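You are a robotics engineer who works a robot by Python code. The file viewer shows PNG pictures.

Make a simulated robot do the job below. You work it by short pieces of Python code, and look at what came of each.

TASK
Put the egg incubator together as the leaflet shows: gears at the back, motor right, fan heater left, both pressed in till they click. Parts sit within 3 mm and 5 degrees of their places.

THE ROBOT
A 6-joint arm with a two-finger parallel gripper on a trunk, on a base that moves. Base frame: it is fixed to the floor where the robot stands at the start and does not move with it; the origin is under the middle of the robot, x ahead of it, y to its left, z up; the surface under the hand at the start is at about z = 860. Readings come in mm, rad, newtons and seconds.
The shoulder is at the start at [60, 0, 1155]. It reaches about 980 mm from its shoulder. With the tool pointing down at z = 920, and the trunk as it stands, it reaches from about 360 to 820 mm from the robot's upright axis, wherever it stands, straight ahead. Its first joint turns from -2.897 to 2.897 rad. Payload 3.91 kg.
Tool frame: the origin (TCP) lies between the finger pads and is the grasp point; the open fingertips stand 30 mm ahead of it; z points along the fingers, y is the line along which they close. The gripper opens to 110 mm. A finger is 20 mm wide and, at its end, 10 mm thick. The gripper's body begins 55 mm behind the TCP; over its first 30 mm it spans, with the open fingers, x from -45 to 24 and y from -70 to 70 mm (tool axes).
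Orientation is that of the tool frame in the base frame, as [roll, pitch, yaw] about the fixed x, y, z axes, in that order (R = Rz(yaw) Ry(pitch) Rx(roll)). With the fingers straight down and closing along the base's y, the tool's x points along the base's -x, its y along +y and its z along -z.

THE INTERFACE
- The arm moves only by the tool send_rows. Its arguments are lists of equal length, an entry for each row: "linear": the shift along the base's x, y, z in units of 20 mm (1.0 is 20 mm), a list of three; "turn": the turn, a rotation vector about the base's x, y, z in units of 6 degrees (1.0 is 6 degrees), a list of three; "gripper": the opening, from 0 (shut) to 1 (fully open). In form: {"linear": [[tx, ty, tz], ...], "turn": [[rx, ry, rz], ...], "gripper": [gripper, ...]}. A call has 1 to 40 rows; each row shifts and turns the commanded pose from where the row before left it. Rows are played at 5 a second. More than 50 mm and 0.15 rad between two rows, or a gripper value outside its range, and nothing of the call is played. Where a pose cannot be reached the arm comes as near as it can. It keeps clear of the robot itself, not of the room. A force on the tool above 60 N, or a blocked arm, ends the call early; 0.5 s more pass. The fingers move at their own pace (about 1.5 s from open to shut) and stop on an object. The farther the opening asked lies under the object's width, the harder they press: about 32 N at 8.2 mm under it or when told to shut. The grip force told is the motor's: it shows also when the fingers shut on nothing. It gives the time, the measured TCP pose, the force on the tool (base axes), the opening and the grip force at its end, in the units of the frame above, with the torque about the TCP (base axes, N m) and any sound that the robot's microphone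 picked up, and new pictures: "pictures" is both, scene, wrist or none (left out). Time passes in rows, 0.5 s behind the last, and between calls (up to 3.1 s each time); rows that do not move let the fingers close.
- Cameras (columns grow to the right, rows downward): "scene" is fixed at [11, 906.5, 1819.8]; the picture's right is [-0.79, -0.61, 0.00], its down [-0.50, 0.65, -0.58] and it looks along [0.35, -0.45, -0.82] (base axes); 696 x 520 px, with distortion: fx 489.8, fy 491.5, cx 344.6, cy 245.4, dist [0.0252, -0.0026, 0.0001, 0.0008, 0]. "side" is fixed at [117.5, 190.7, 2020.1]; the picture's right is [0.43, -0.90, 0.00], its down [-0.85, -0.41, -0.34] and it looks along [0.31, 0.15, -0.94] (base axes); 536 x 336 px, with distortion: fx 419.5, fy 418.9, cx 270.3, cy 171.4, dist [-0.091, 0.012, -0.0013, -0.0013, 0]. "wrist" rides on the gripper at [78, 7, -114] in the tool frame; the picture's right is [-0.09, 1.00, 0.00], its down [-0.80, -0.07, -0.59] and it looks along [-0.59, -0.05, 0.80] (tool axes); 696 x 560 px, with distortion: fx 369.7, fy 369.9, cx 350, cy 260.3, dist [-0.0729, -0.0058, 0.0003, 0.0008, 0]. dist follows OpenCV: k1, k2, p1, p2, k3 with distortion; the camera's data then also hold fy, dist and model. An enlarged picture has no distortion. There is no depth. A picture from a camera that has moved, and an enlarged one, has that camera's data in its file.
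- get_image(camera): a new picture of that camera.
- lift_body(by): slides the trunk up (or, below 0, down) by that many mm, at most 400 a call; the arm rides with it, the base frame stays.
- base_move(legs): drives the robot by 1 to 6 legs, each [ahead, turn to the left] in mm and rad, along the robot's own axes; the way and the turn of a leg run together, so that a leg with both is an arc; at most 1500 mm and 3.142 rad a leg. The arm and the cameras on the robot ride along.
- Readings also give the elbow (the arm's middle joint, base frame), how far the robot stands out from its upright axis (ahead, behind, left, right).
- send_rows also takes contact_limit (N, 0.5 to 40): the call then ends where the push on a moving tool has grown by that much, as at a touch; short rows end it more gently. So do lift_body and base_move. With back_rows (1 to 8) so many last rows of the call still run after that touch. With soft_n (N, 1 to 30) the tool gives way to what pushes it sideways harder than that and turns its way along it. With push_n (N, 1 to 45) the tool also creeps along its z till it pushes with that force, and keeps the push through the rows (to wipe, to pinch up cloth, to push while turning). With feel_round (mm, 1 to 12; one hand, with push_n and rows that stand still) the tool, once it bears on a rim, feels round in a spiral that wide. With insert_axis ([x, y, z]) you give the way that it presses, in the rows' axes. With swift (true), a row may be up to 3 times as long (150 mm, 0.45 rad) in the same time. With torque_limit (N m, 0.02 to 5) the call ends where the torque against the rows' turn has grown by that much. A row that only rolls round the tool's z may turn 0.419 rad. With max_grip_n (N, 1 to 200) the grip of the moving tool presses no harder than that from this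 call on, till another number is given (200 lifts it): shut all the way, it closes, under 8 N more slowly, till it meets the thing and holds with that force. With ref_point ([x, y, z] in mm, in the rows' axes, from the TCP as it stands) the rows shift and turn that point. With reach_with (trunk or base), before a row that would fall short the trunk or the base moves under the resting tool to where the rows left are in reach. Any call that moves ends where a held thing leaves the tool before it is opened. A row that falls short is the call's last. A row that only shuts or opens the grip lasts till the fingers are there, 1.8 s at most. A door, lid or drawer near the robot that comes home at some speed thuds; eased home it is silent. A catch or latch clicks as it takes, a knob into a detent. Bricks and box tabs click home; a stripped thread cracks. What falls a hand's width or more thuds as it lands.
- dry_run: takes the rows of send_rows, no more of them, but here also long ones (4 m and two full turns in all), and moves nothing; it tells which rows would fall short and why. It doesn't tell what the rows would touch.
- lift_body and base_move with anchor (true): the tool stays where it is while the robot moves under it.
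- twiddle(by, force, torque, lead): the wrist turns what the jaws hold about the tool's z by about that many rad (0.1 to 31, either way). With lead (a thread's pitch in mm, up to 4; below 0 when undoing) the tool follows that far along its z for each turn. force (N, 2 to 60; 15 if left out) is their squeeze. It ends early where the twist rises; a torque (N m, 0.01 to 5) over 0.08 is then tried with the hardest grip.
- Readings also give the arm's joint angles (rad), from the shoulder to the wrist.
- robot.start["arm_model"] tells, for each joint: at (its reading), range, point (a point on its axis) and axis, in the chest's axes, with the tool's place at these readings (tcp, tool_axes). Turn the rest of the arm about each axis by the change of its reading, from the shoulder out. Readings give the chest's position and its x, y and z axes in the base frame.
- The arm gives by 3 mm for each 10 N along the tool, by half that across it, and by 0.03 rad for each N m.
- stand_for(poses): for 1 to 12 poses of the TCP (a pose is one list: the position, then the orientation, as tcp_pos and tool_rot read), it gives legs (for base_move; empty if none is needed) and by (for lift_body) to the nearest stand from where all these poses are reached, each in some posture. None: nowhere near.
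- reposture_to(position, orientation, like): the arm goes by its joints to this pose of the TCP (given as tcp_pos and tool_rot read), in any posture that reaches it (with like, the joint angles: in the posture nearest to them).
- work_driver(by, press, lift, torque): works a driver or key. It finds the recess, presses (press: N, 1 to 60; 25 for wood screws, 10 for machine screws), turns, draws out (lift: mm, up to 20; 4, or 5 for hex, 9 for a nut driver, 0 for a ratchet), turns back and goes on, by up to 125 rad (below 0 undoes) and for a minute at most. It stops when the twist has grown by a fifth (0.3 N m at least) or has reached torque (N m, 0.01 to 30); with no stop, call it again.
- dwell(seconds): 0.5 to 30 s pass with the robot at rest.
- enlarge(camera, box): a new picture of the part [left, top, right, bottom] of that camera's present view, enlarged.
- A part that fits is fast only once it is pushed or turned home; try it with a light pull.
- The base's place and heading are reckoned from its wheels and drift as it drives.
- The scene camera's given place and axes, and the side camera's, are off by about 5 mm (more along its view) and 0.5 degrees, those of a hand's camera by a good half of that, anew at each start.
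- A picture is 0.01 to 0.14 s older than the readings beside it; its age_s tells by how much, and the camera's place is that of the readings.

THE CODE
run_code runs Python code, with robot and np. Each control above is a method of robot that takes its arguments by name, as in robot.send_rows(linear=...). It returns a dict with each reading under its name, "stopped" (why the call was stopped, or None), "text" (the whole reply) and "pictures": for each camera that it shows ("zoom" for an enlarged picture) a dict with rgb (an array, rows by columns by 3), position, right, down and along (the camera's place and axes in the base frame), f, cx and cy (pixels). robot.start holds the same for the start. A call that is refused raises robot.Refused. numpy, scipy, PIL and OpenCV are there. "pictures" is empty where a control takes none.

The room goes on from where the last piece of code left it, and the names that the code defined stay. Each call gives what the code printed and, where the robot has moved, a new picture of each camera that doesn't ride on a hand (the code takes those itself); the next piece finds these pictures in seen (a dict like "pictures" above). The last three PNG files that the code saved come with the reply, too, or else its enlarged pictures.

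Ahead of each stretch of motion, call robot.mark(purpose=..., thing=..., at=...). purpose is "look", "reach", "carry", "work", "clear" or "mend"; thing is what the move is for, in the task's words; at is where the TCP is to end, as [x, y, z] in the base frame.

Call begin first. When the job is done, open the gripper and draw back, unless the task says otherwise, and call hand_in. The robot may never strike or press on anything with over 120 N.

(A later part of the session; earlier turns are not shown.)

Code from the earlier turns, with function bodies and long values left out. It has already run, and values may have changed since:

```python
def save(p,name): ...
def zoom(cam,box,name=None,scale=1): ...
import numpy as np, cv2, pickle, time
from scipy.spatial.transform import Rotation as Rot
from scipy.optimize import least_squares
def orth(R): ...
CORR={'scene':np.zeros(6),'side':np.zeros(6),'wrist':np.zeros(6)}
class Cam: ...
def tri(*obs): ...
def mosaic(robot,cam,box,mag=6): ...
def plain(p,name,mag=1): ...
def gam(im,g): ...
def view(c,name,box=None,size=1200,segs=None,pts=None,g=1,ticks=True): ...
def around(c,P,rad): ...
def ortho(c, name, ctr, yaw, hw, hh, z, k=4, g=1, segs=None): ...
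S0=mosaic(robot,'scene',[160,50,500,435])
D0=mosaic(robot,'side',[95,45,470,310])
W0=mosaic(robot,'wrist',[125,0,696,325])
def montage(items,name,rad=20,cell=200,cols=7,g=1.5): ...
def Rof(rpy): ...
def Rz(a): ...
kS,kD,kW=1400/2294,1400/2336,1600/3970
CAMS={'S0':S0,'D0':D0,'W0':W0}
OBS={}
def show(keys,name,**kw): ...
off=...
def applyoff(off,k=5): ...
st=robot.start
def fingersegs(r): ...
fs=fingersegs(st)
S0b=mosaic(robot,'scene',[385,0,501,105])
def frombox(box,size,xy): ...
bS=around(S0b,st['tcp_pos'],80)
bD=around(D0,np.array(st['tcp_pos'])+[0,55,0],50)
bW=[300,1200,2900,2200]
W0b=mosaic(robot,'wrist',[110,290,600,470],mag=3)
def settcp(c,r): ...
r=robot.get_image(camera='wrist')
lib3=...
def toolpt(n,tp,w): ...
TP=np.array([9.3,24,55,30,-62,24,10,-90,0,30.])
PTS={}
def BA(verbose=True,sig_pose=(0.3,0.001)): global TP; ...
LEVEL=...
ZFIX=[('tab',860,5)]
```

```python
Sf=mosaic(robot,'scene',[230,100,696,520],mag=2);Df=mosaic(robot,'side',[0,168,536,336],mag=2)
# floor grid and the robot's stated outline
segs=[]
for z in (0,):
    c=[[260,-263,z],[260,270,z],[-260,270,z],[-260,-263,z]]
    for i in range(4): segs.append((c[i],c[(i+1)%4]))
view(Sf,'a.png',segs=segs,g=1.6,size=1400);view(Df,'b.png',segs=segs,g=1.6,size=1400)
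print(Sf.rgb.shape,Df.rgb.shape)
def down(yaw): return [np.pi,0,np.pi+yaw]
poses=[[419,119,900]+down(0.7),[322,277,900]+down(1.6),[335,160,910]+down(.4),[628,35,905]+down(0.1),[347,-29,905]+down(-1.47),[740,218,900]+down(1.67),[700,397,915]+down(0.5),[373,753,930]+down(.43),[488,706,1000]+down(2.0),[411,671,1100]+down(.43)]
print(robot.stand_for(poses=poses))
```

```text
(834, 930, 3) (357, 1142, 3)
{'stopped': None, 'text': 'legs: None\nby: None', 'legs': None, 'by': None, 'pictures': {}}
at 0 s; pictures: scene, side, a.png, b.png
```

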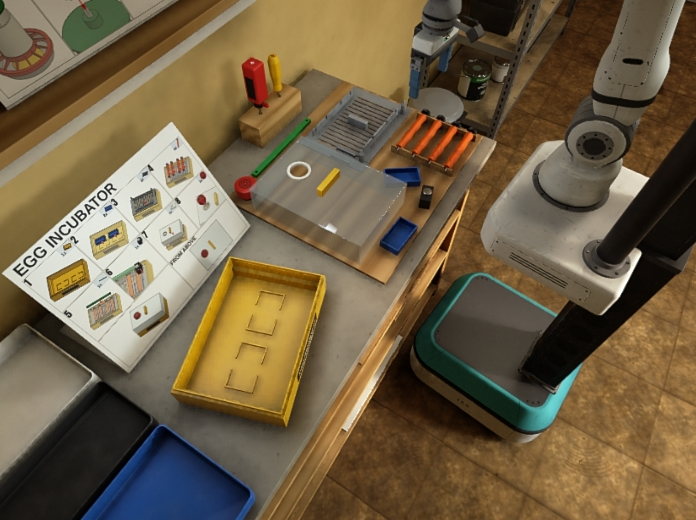

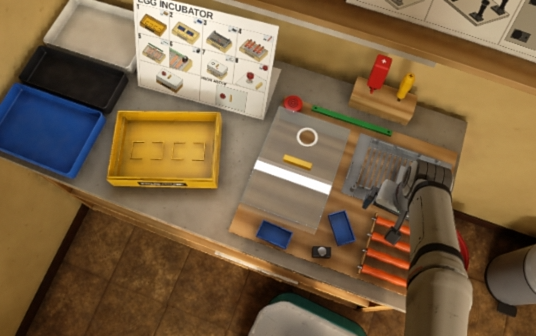

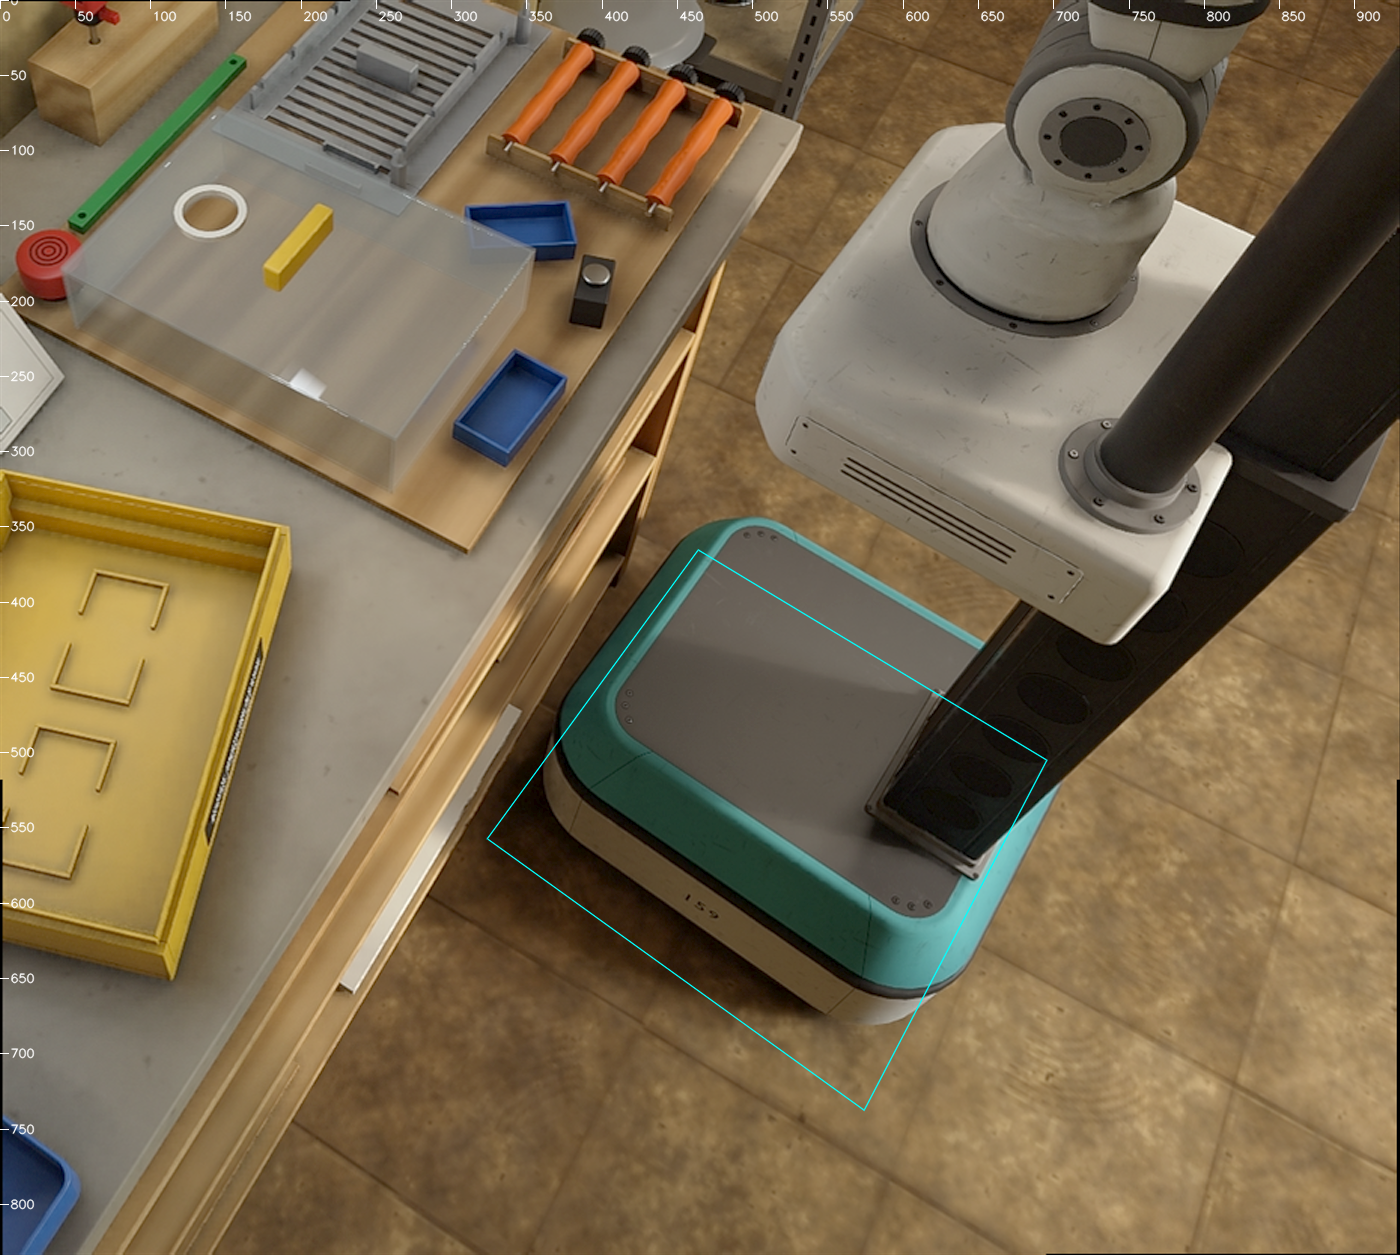

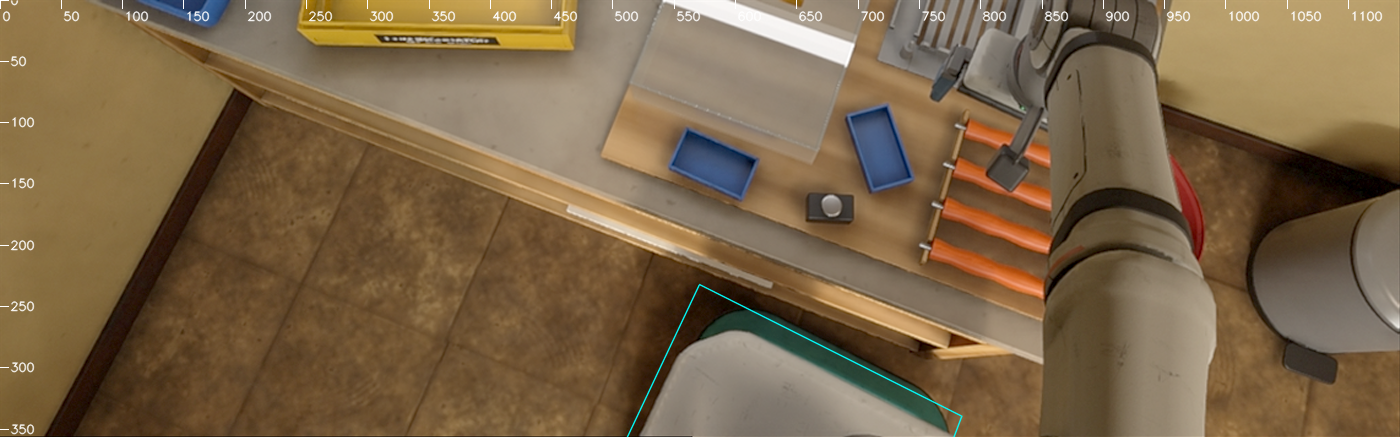

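```python
print(tri((S0,np.array((681,1387))/kS),(D0,np.array((452,767))/kD)))
print(tri((S0,np.array((887,1044))/kS),(D0,np.array((751,880))/kD)))
print('table edge',S0.onz(np.array([(1220,330),(545,1400)])/kS,859))
Sg=mosaic(robot,'scene',[330,230,504,440],mag=4);Dg=mosaic(robot,'side',[200,252,430,336],mag=4)
def rr(hx,hy,r,z):
    pts=[]
    for cx,cy,a0 in ((hx-r,hy-r,0),(-hx+r,hy-r,90),(-hx+r,-hy+r,180),(hx-r,-hy+r,270)):
        for a in np.radians(np.arange(a0,a0+91,15)): pts.append([cx+r*np.cos(a),cy+r*np.sin(a),z])
    return [(pts[i],pts[(i+1)%len(pts)]) for i in range(len(pts))]
sg=rr(260,240,110,150)
view(Sg,'a.png',segs=sg,g=2,size=1200);view(Dg,'b.png',segs=sg,g=2,size=1400);view(Sf,'c.png',[300,300,800,720],segs=sg,g=2,size=1000)
```

```text
(array([264.864, 543.057,  95.458]), [2.01, 2.01])
(array([302.734, 145.419, 106.   ]), [1.26, 1.26])
table edge [[ 301.379 -169.365  859.   ]
 [ 205.981  749.551  859.   ]]
at 0 s; pictures: a.png, b.png, c.png
```

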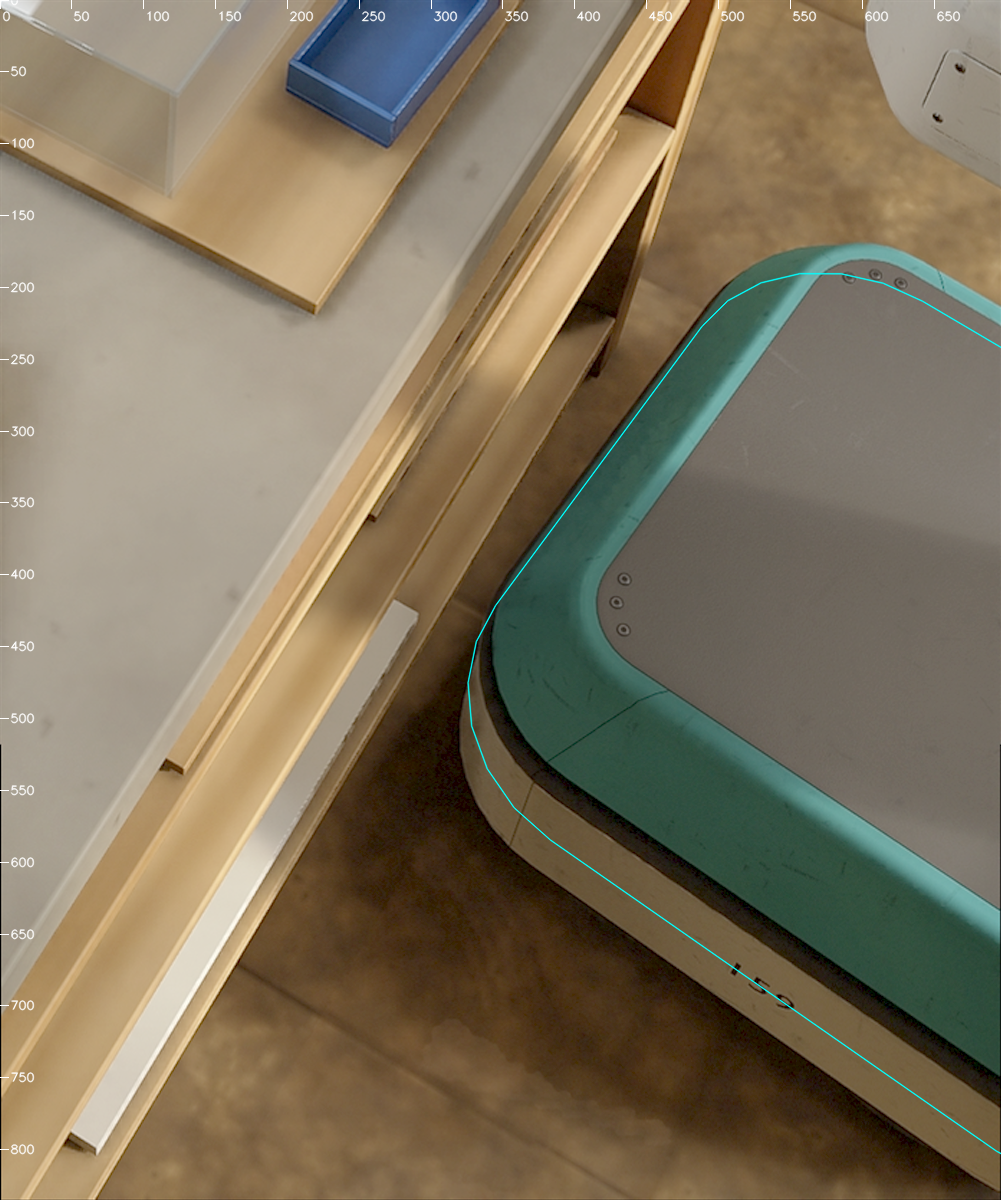

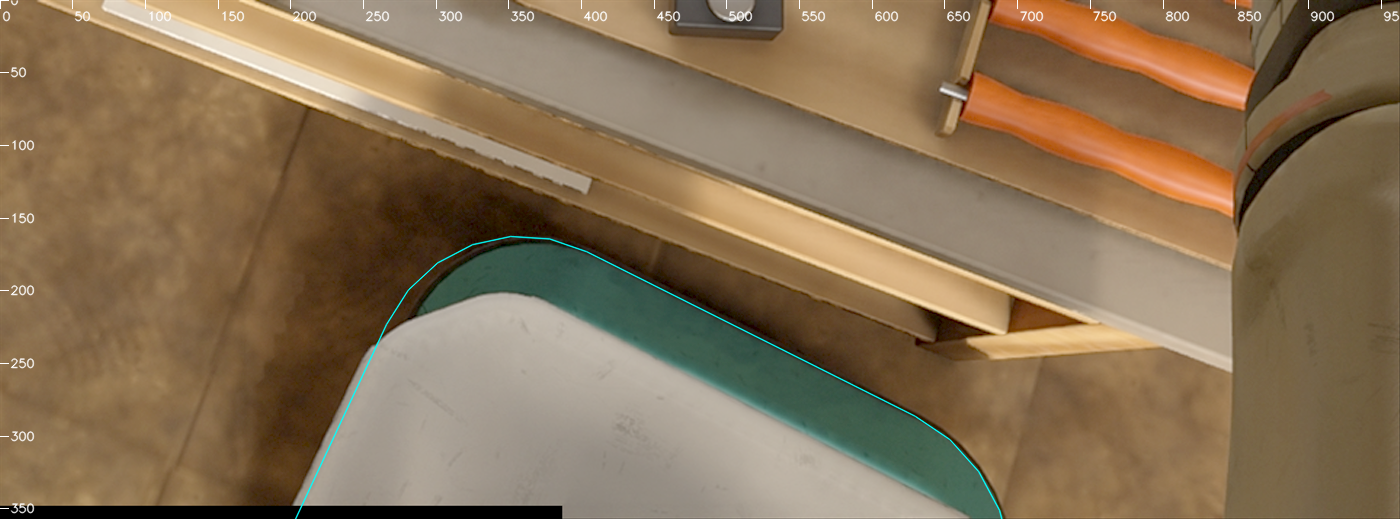

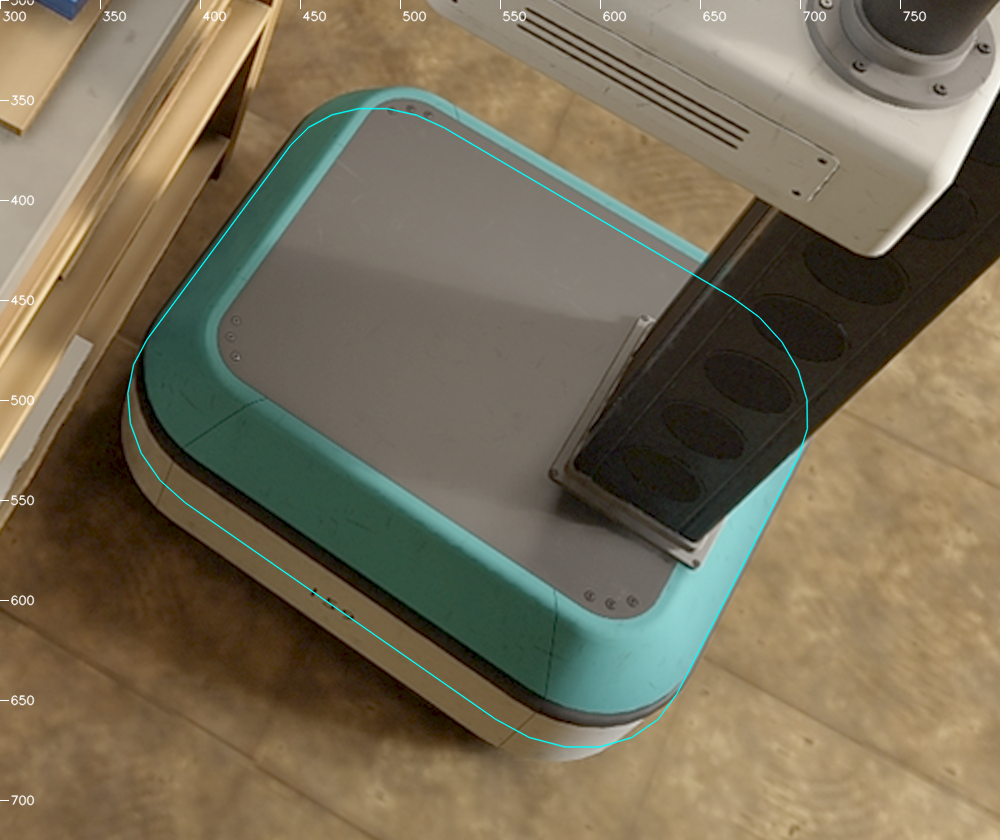

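```python
def L2W(F,p): return np.asarray(p,float)@Rz(F[3]).T+np.array(F[:3])
def W2L(F,P): return (np.asarray(P,float)-np.array(F[:3]))@Rz(F[3])
FG=[629.7,25.65,871.7,np.radians(95.37)]
bGs=[820,180,1560,740];bGw=[700,1270,2250,2250];bGd=[1490,530,1990,980]
view(S0,'a.png',bGs,size=1480,g=1.5);view(W0,'b.png',bGw,size=1550,g=1.5);view(D0,'c.png',bGd,size=1250,g=1.5)
```

```text
at 0 s; pictures: a.png, b.png, c.png
```

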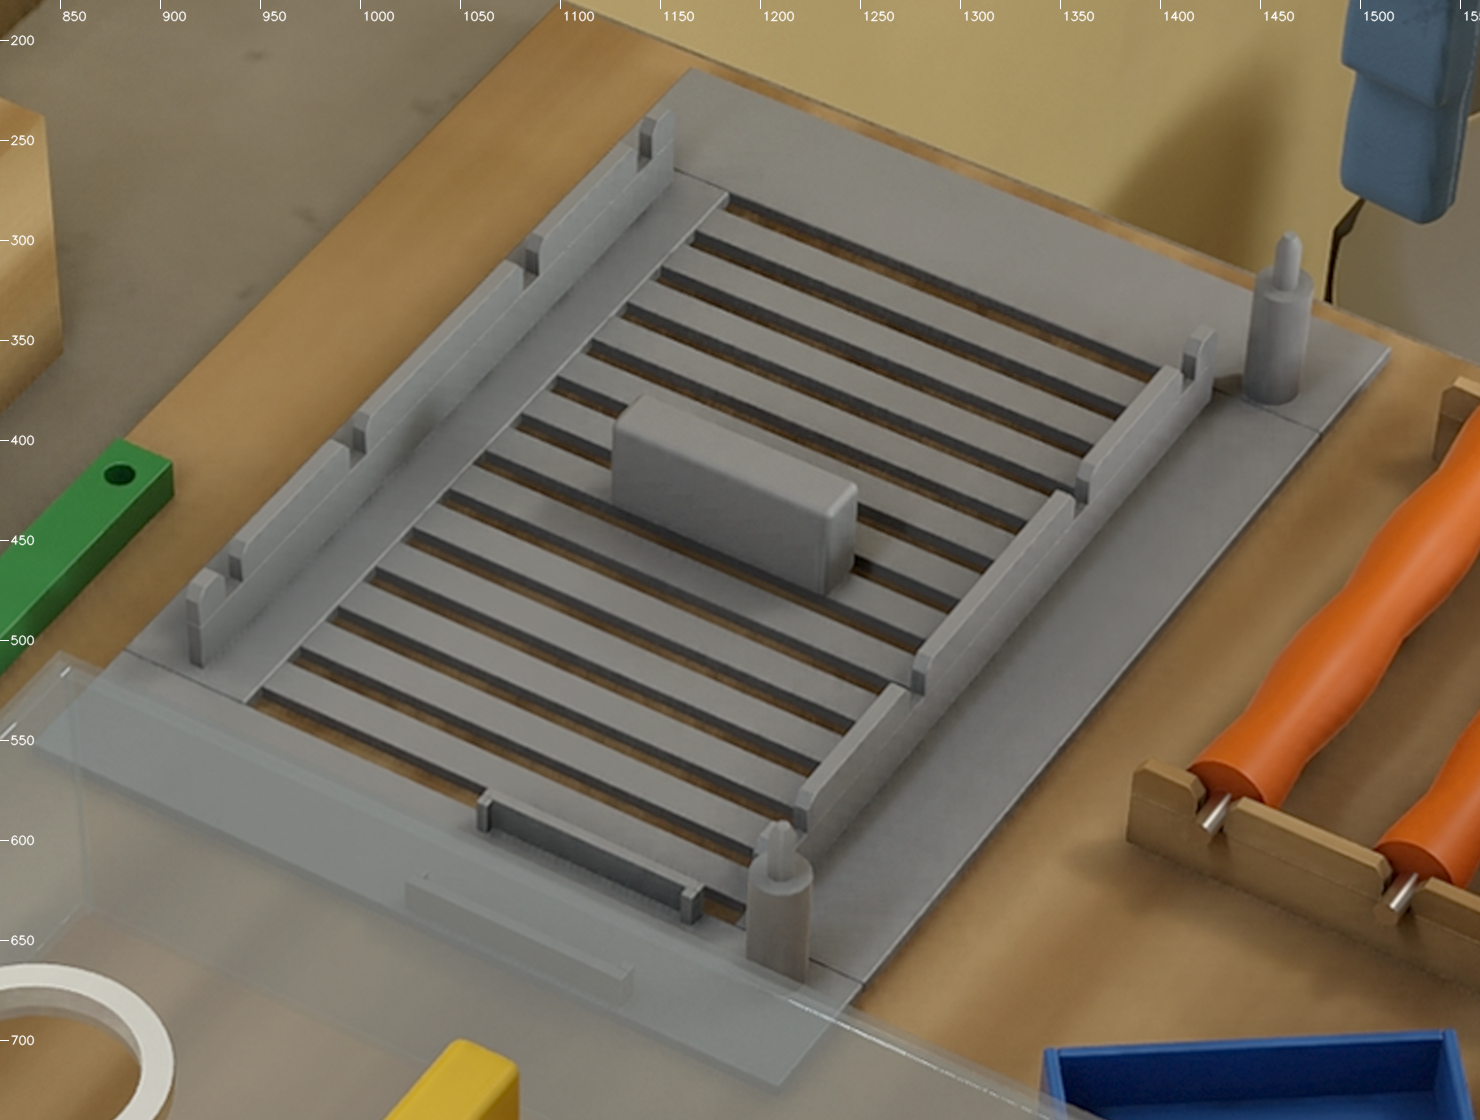

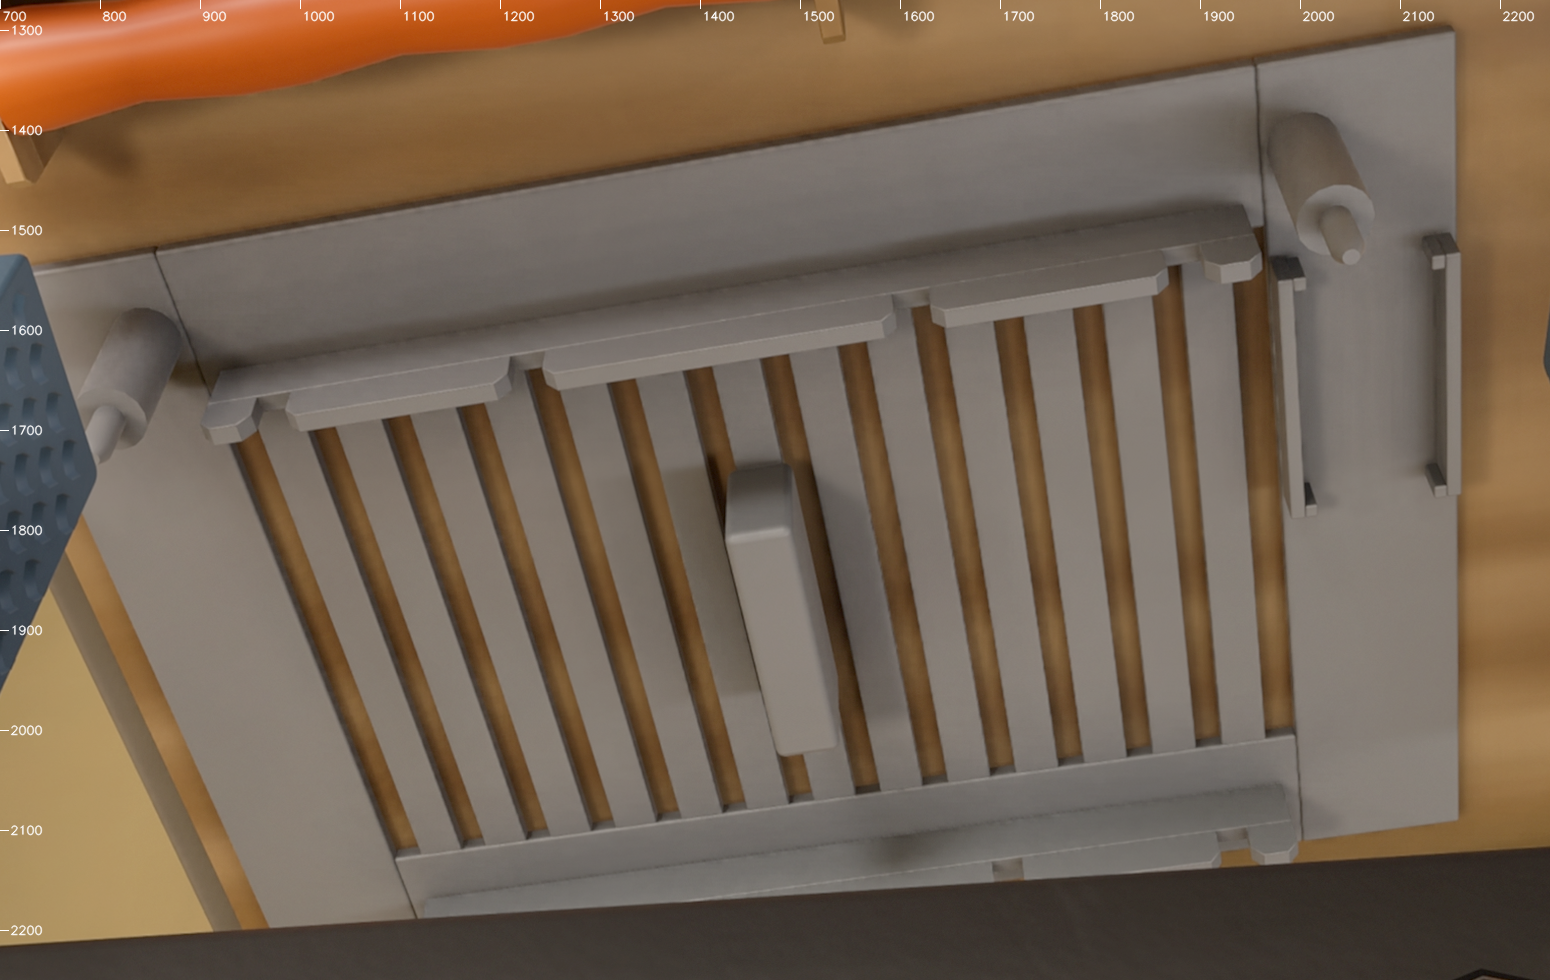

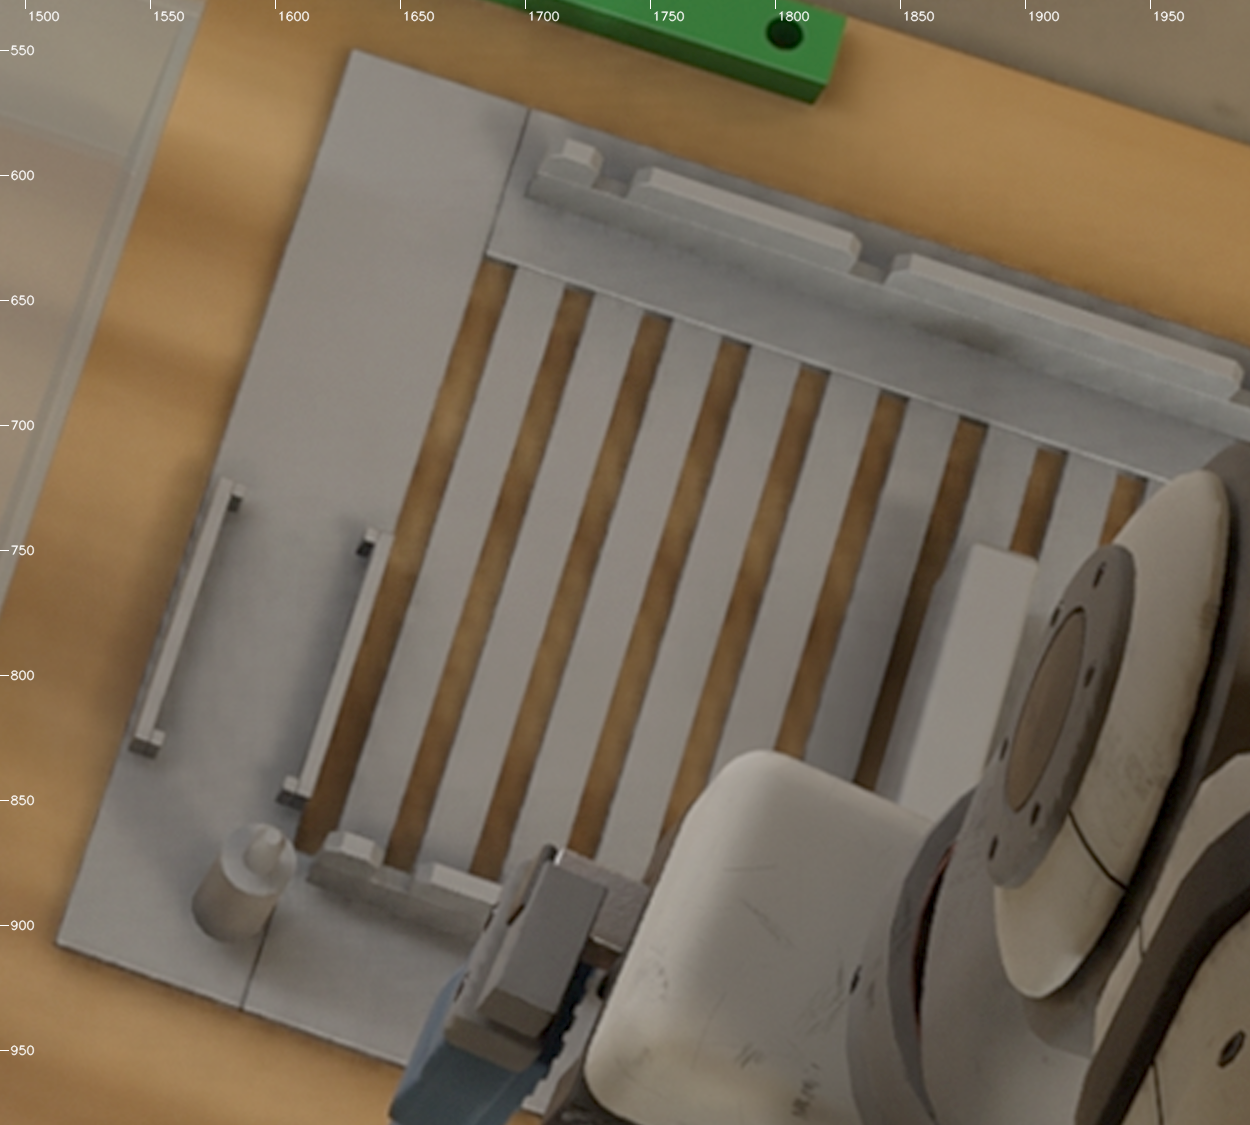

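```python
s=lambda x,y:(S0,frombox(bGs,1480,(x,y))); w=lambda x,y:(W0,frombox(bGw,1550,(x,y))); d=lambda x,y:(D0,frombox(bGd,1250,(x,y)))
def T(F,lab,*o):
    P,e=tri(*o);print(lab,W2L(F,P).round(1),e);return P
def Z(F,lab,z,*os): print(lab,[W2L(F,c.onz(uv,F[2]+z))[:2].round(1).tolist() for c,uv in os])
T(FG,'post R tip',s(783,826),w(1351,257),d(271,836))
T(FG,'post R shoulder',s(781,873),w(1335.5,220),d(259,860))
T(FG,'post L shoulder',s(1284,284),w(111,416))
T(FG,'handle c1',s(830,510),w(791,529))
T(FG,'handle c2',s(858,485),w(726,539))
T(FG,'handle c3',s(612,419),w(837,747),d(973,542))
T(FG,'handle c4',s(642,393),w(779,756),d(1038,559))
T(FG,'seat in back nub',s(688,894),w(1300,284),d(293,782))
T(FG,'seat in front nub',s(484,800),w(1311,510),d(371,534))
T(FG,'seat out back nub',w(1438,262),d(157,736))
T(FG,'back wall top b',s(897,685),w(946,318))
T(FG,'front wall top',s(208,573),w(1274,857),d(577,148))
T(FG,'slot bottom B3',s(915,694),w(912,298))
T(FG,'slot bottom B2',s(1080,503),w(527,361))
T(FG,'slot bottom F3',s(356,455),w(1007,870),d(869,272))
T(FG,'slot bottom F4',s(232,583),w(1232,836),d(611,188))
Z(FG,'corners',0,s(692,68),s(1391,349),s(779,1084),s(36,746),d(352,48),d(57,941),w(1454,31),w(1459,819))
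Z(FG,'seams',0,s(125,649),s(244,701),s(728,192),s(1320,432),s(862,984),w(397,857),w(1295,735))
```

```text
post R tip [116.2  81.8  45.3] [0.03, 0.16, 0.17]
post R shoulder [116.1  81.8  31.3] [0.06, 0.14, 0.17]
post L shoulder [-115.2   82.1   31.5] [0.23, 0.23]
handle c1 [ 7.2 30.1 28. ] [0.51, 0.51]
handle c2 [-6.3 29.3 25.8] [0.11, 0.11]
handle c3 [  6.6 -28.6  26.8] [1.01, 0.48, 0.56]
handle c4 [ -6.1 -29.2  26. ] [0.12, 0.32, 0.41]
seat in back nub [112.6  56.6   8.7] [0.04, 0.25, 0.28]
seat in front nub [112.6   2.9   9.1] [0.17, 0.17, 0.13]
seat out back nub [139.3  56.5   8.3] [0.03, 0.03]
back wall top b [44.3 69.8 23.5] [0.27, 0.27]
front wall top [ 98.3 -81.2  24.1] [0.55, 0.86, 1.02]
slot bottom B3 [38.4 71.5 16.9] [0.34, 0.34]
slot bottom B2 [-37.6  71.5  17. ] [0.16, 0.16]
slot bottom F3 [ 37.8 -80.7  15.9] [0.26, 0.36, 0.12]
slot bottom F4 [ 89.8 -80.4  15.5] [0.19, 0.15, 0.05]
corners [[-144.4, -99.2], [-144.2, 99.6], [143.9, 99.3], [144.8, -98.2], [144.8, -99.5], [144.5, 99.3], [144.6, 99.6], [144.6, -99.2]]
seams [[107.4, -99.3], [107.0, -66.4], [-107.9, -66.4], [-108.3, 99.1], [108.1, 99.2], [-107.0, -65.6], [107.6, -66.0]]
at 0 s; pictures: none, as the robot has not moved
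```

```python
FR=[418.6,-38,887,np.radians(5.47)]
ortho(W0,'a.png',FR,FR[3]+np.pi/2,115,100,887,k=6,g=1.6);ortho(S0,'b.png',FR,FR[3]+np.pi/2,115,100,887,k=6,g=1.6);
```

```text
at 0 s; pictures: a.png, b.png
```

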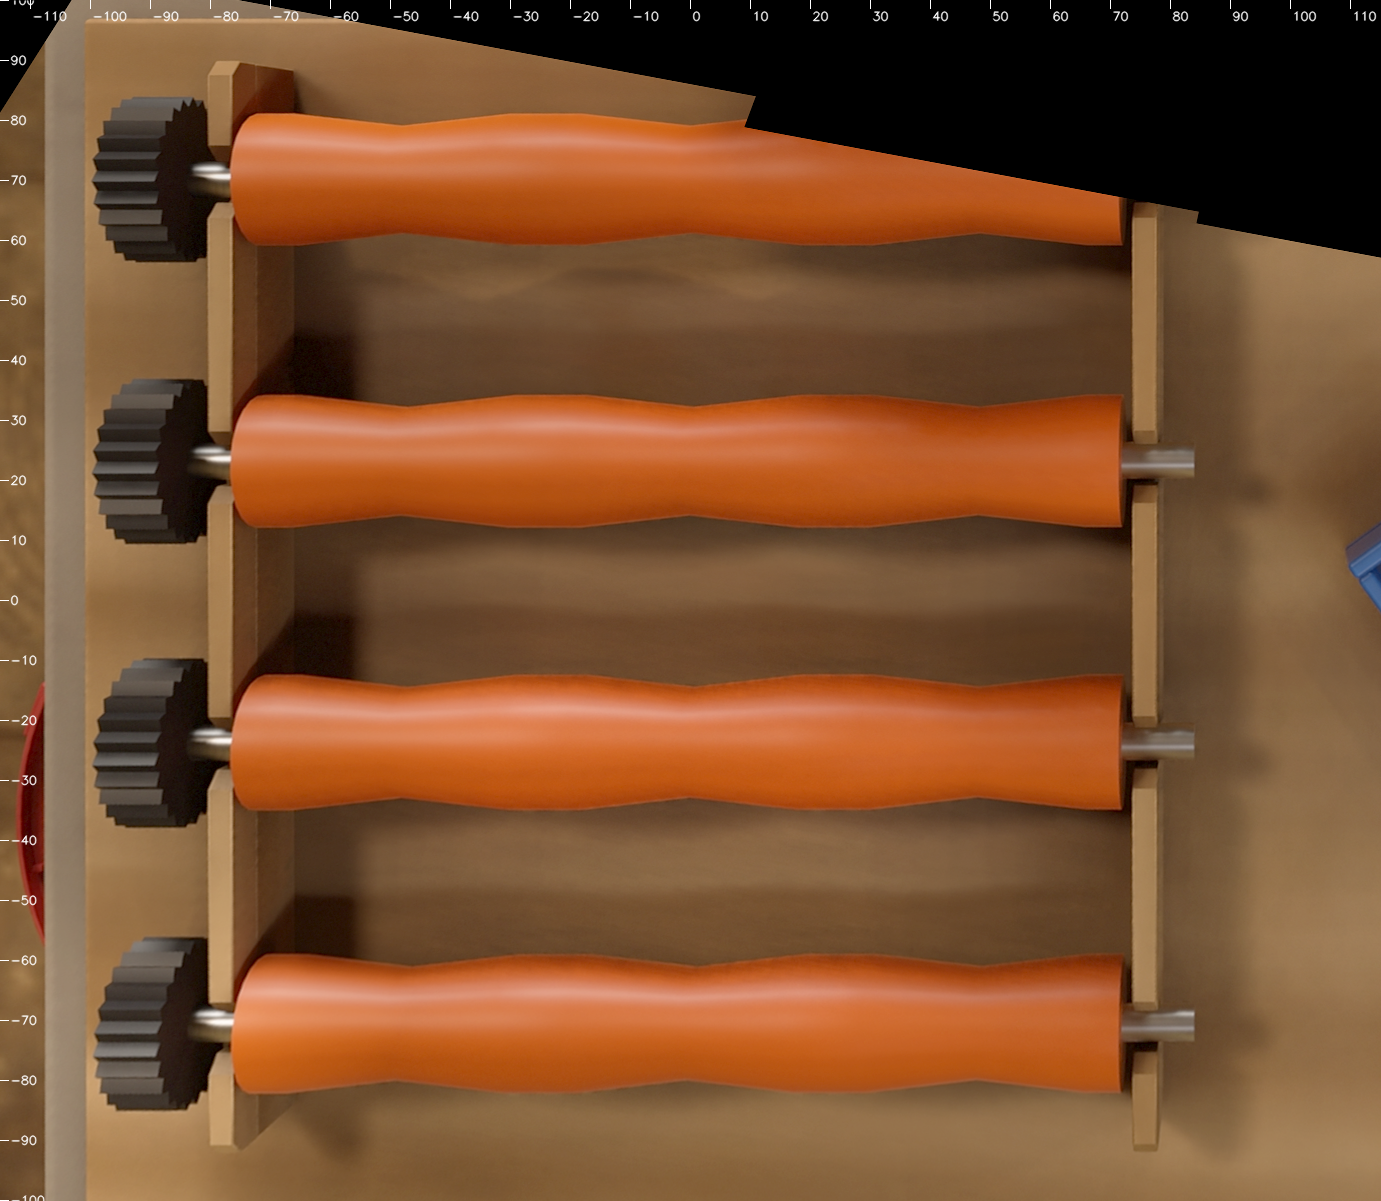

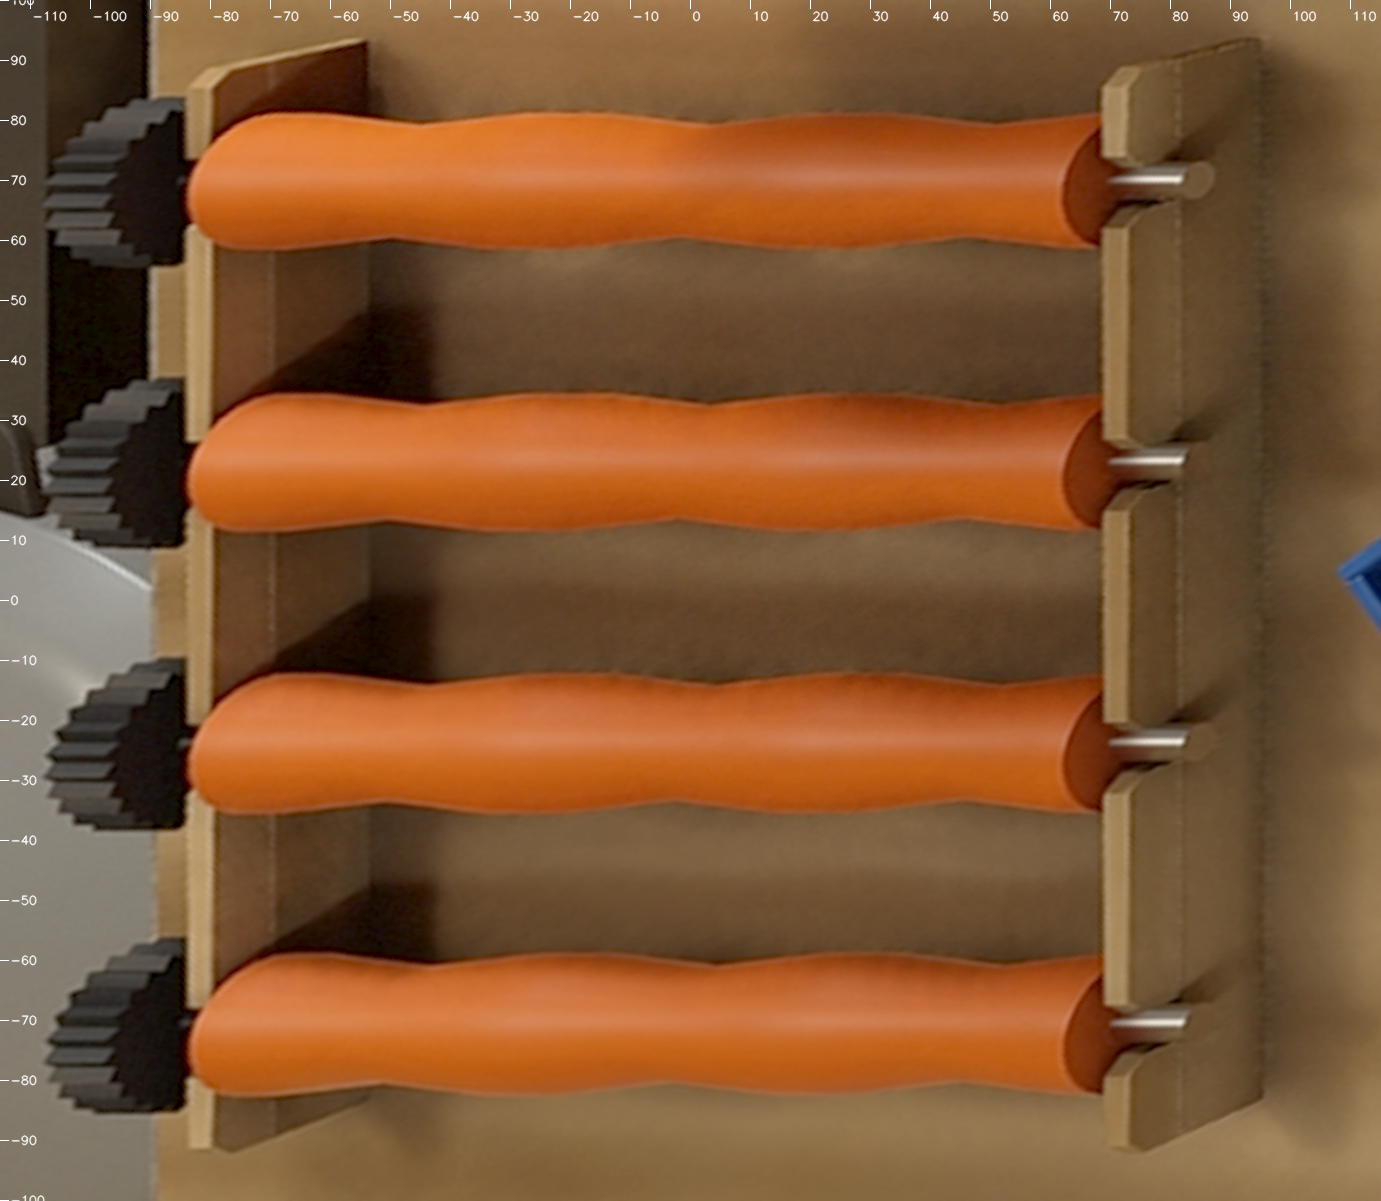

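```python
FB=[411.2,670.7,858.6,np.radians(-65.35)]
bBs=[40,1200,1030,2270];bBd=[70,380,830,900]
view(S0,'a.png',bBs,size=1605,g=1.3);view(D0,'b.png',bBd,size=1520,g=1.3);
```

```text
at 0 s; pictures: a.png, b.png
```

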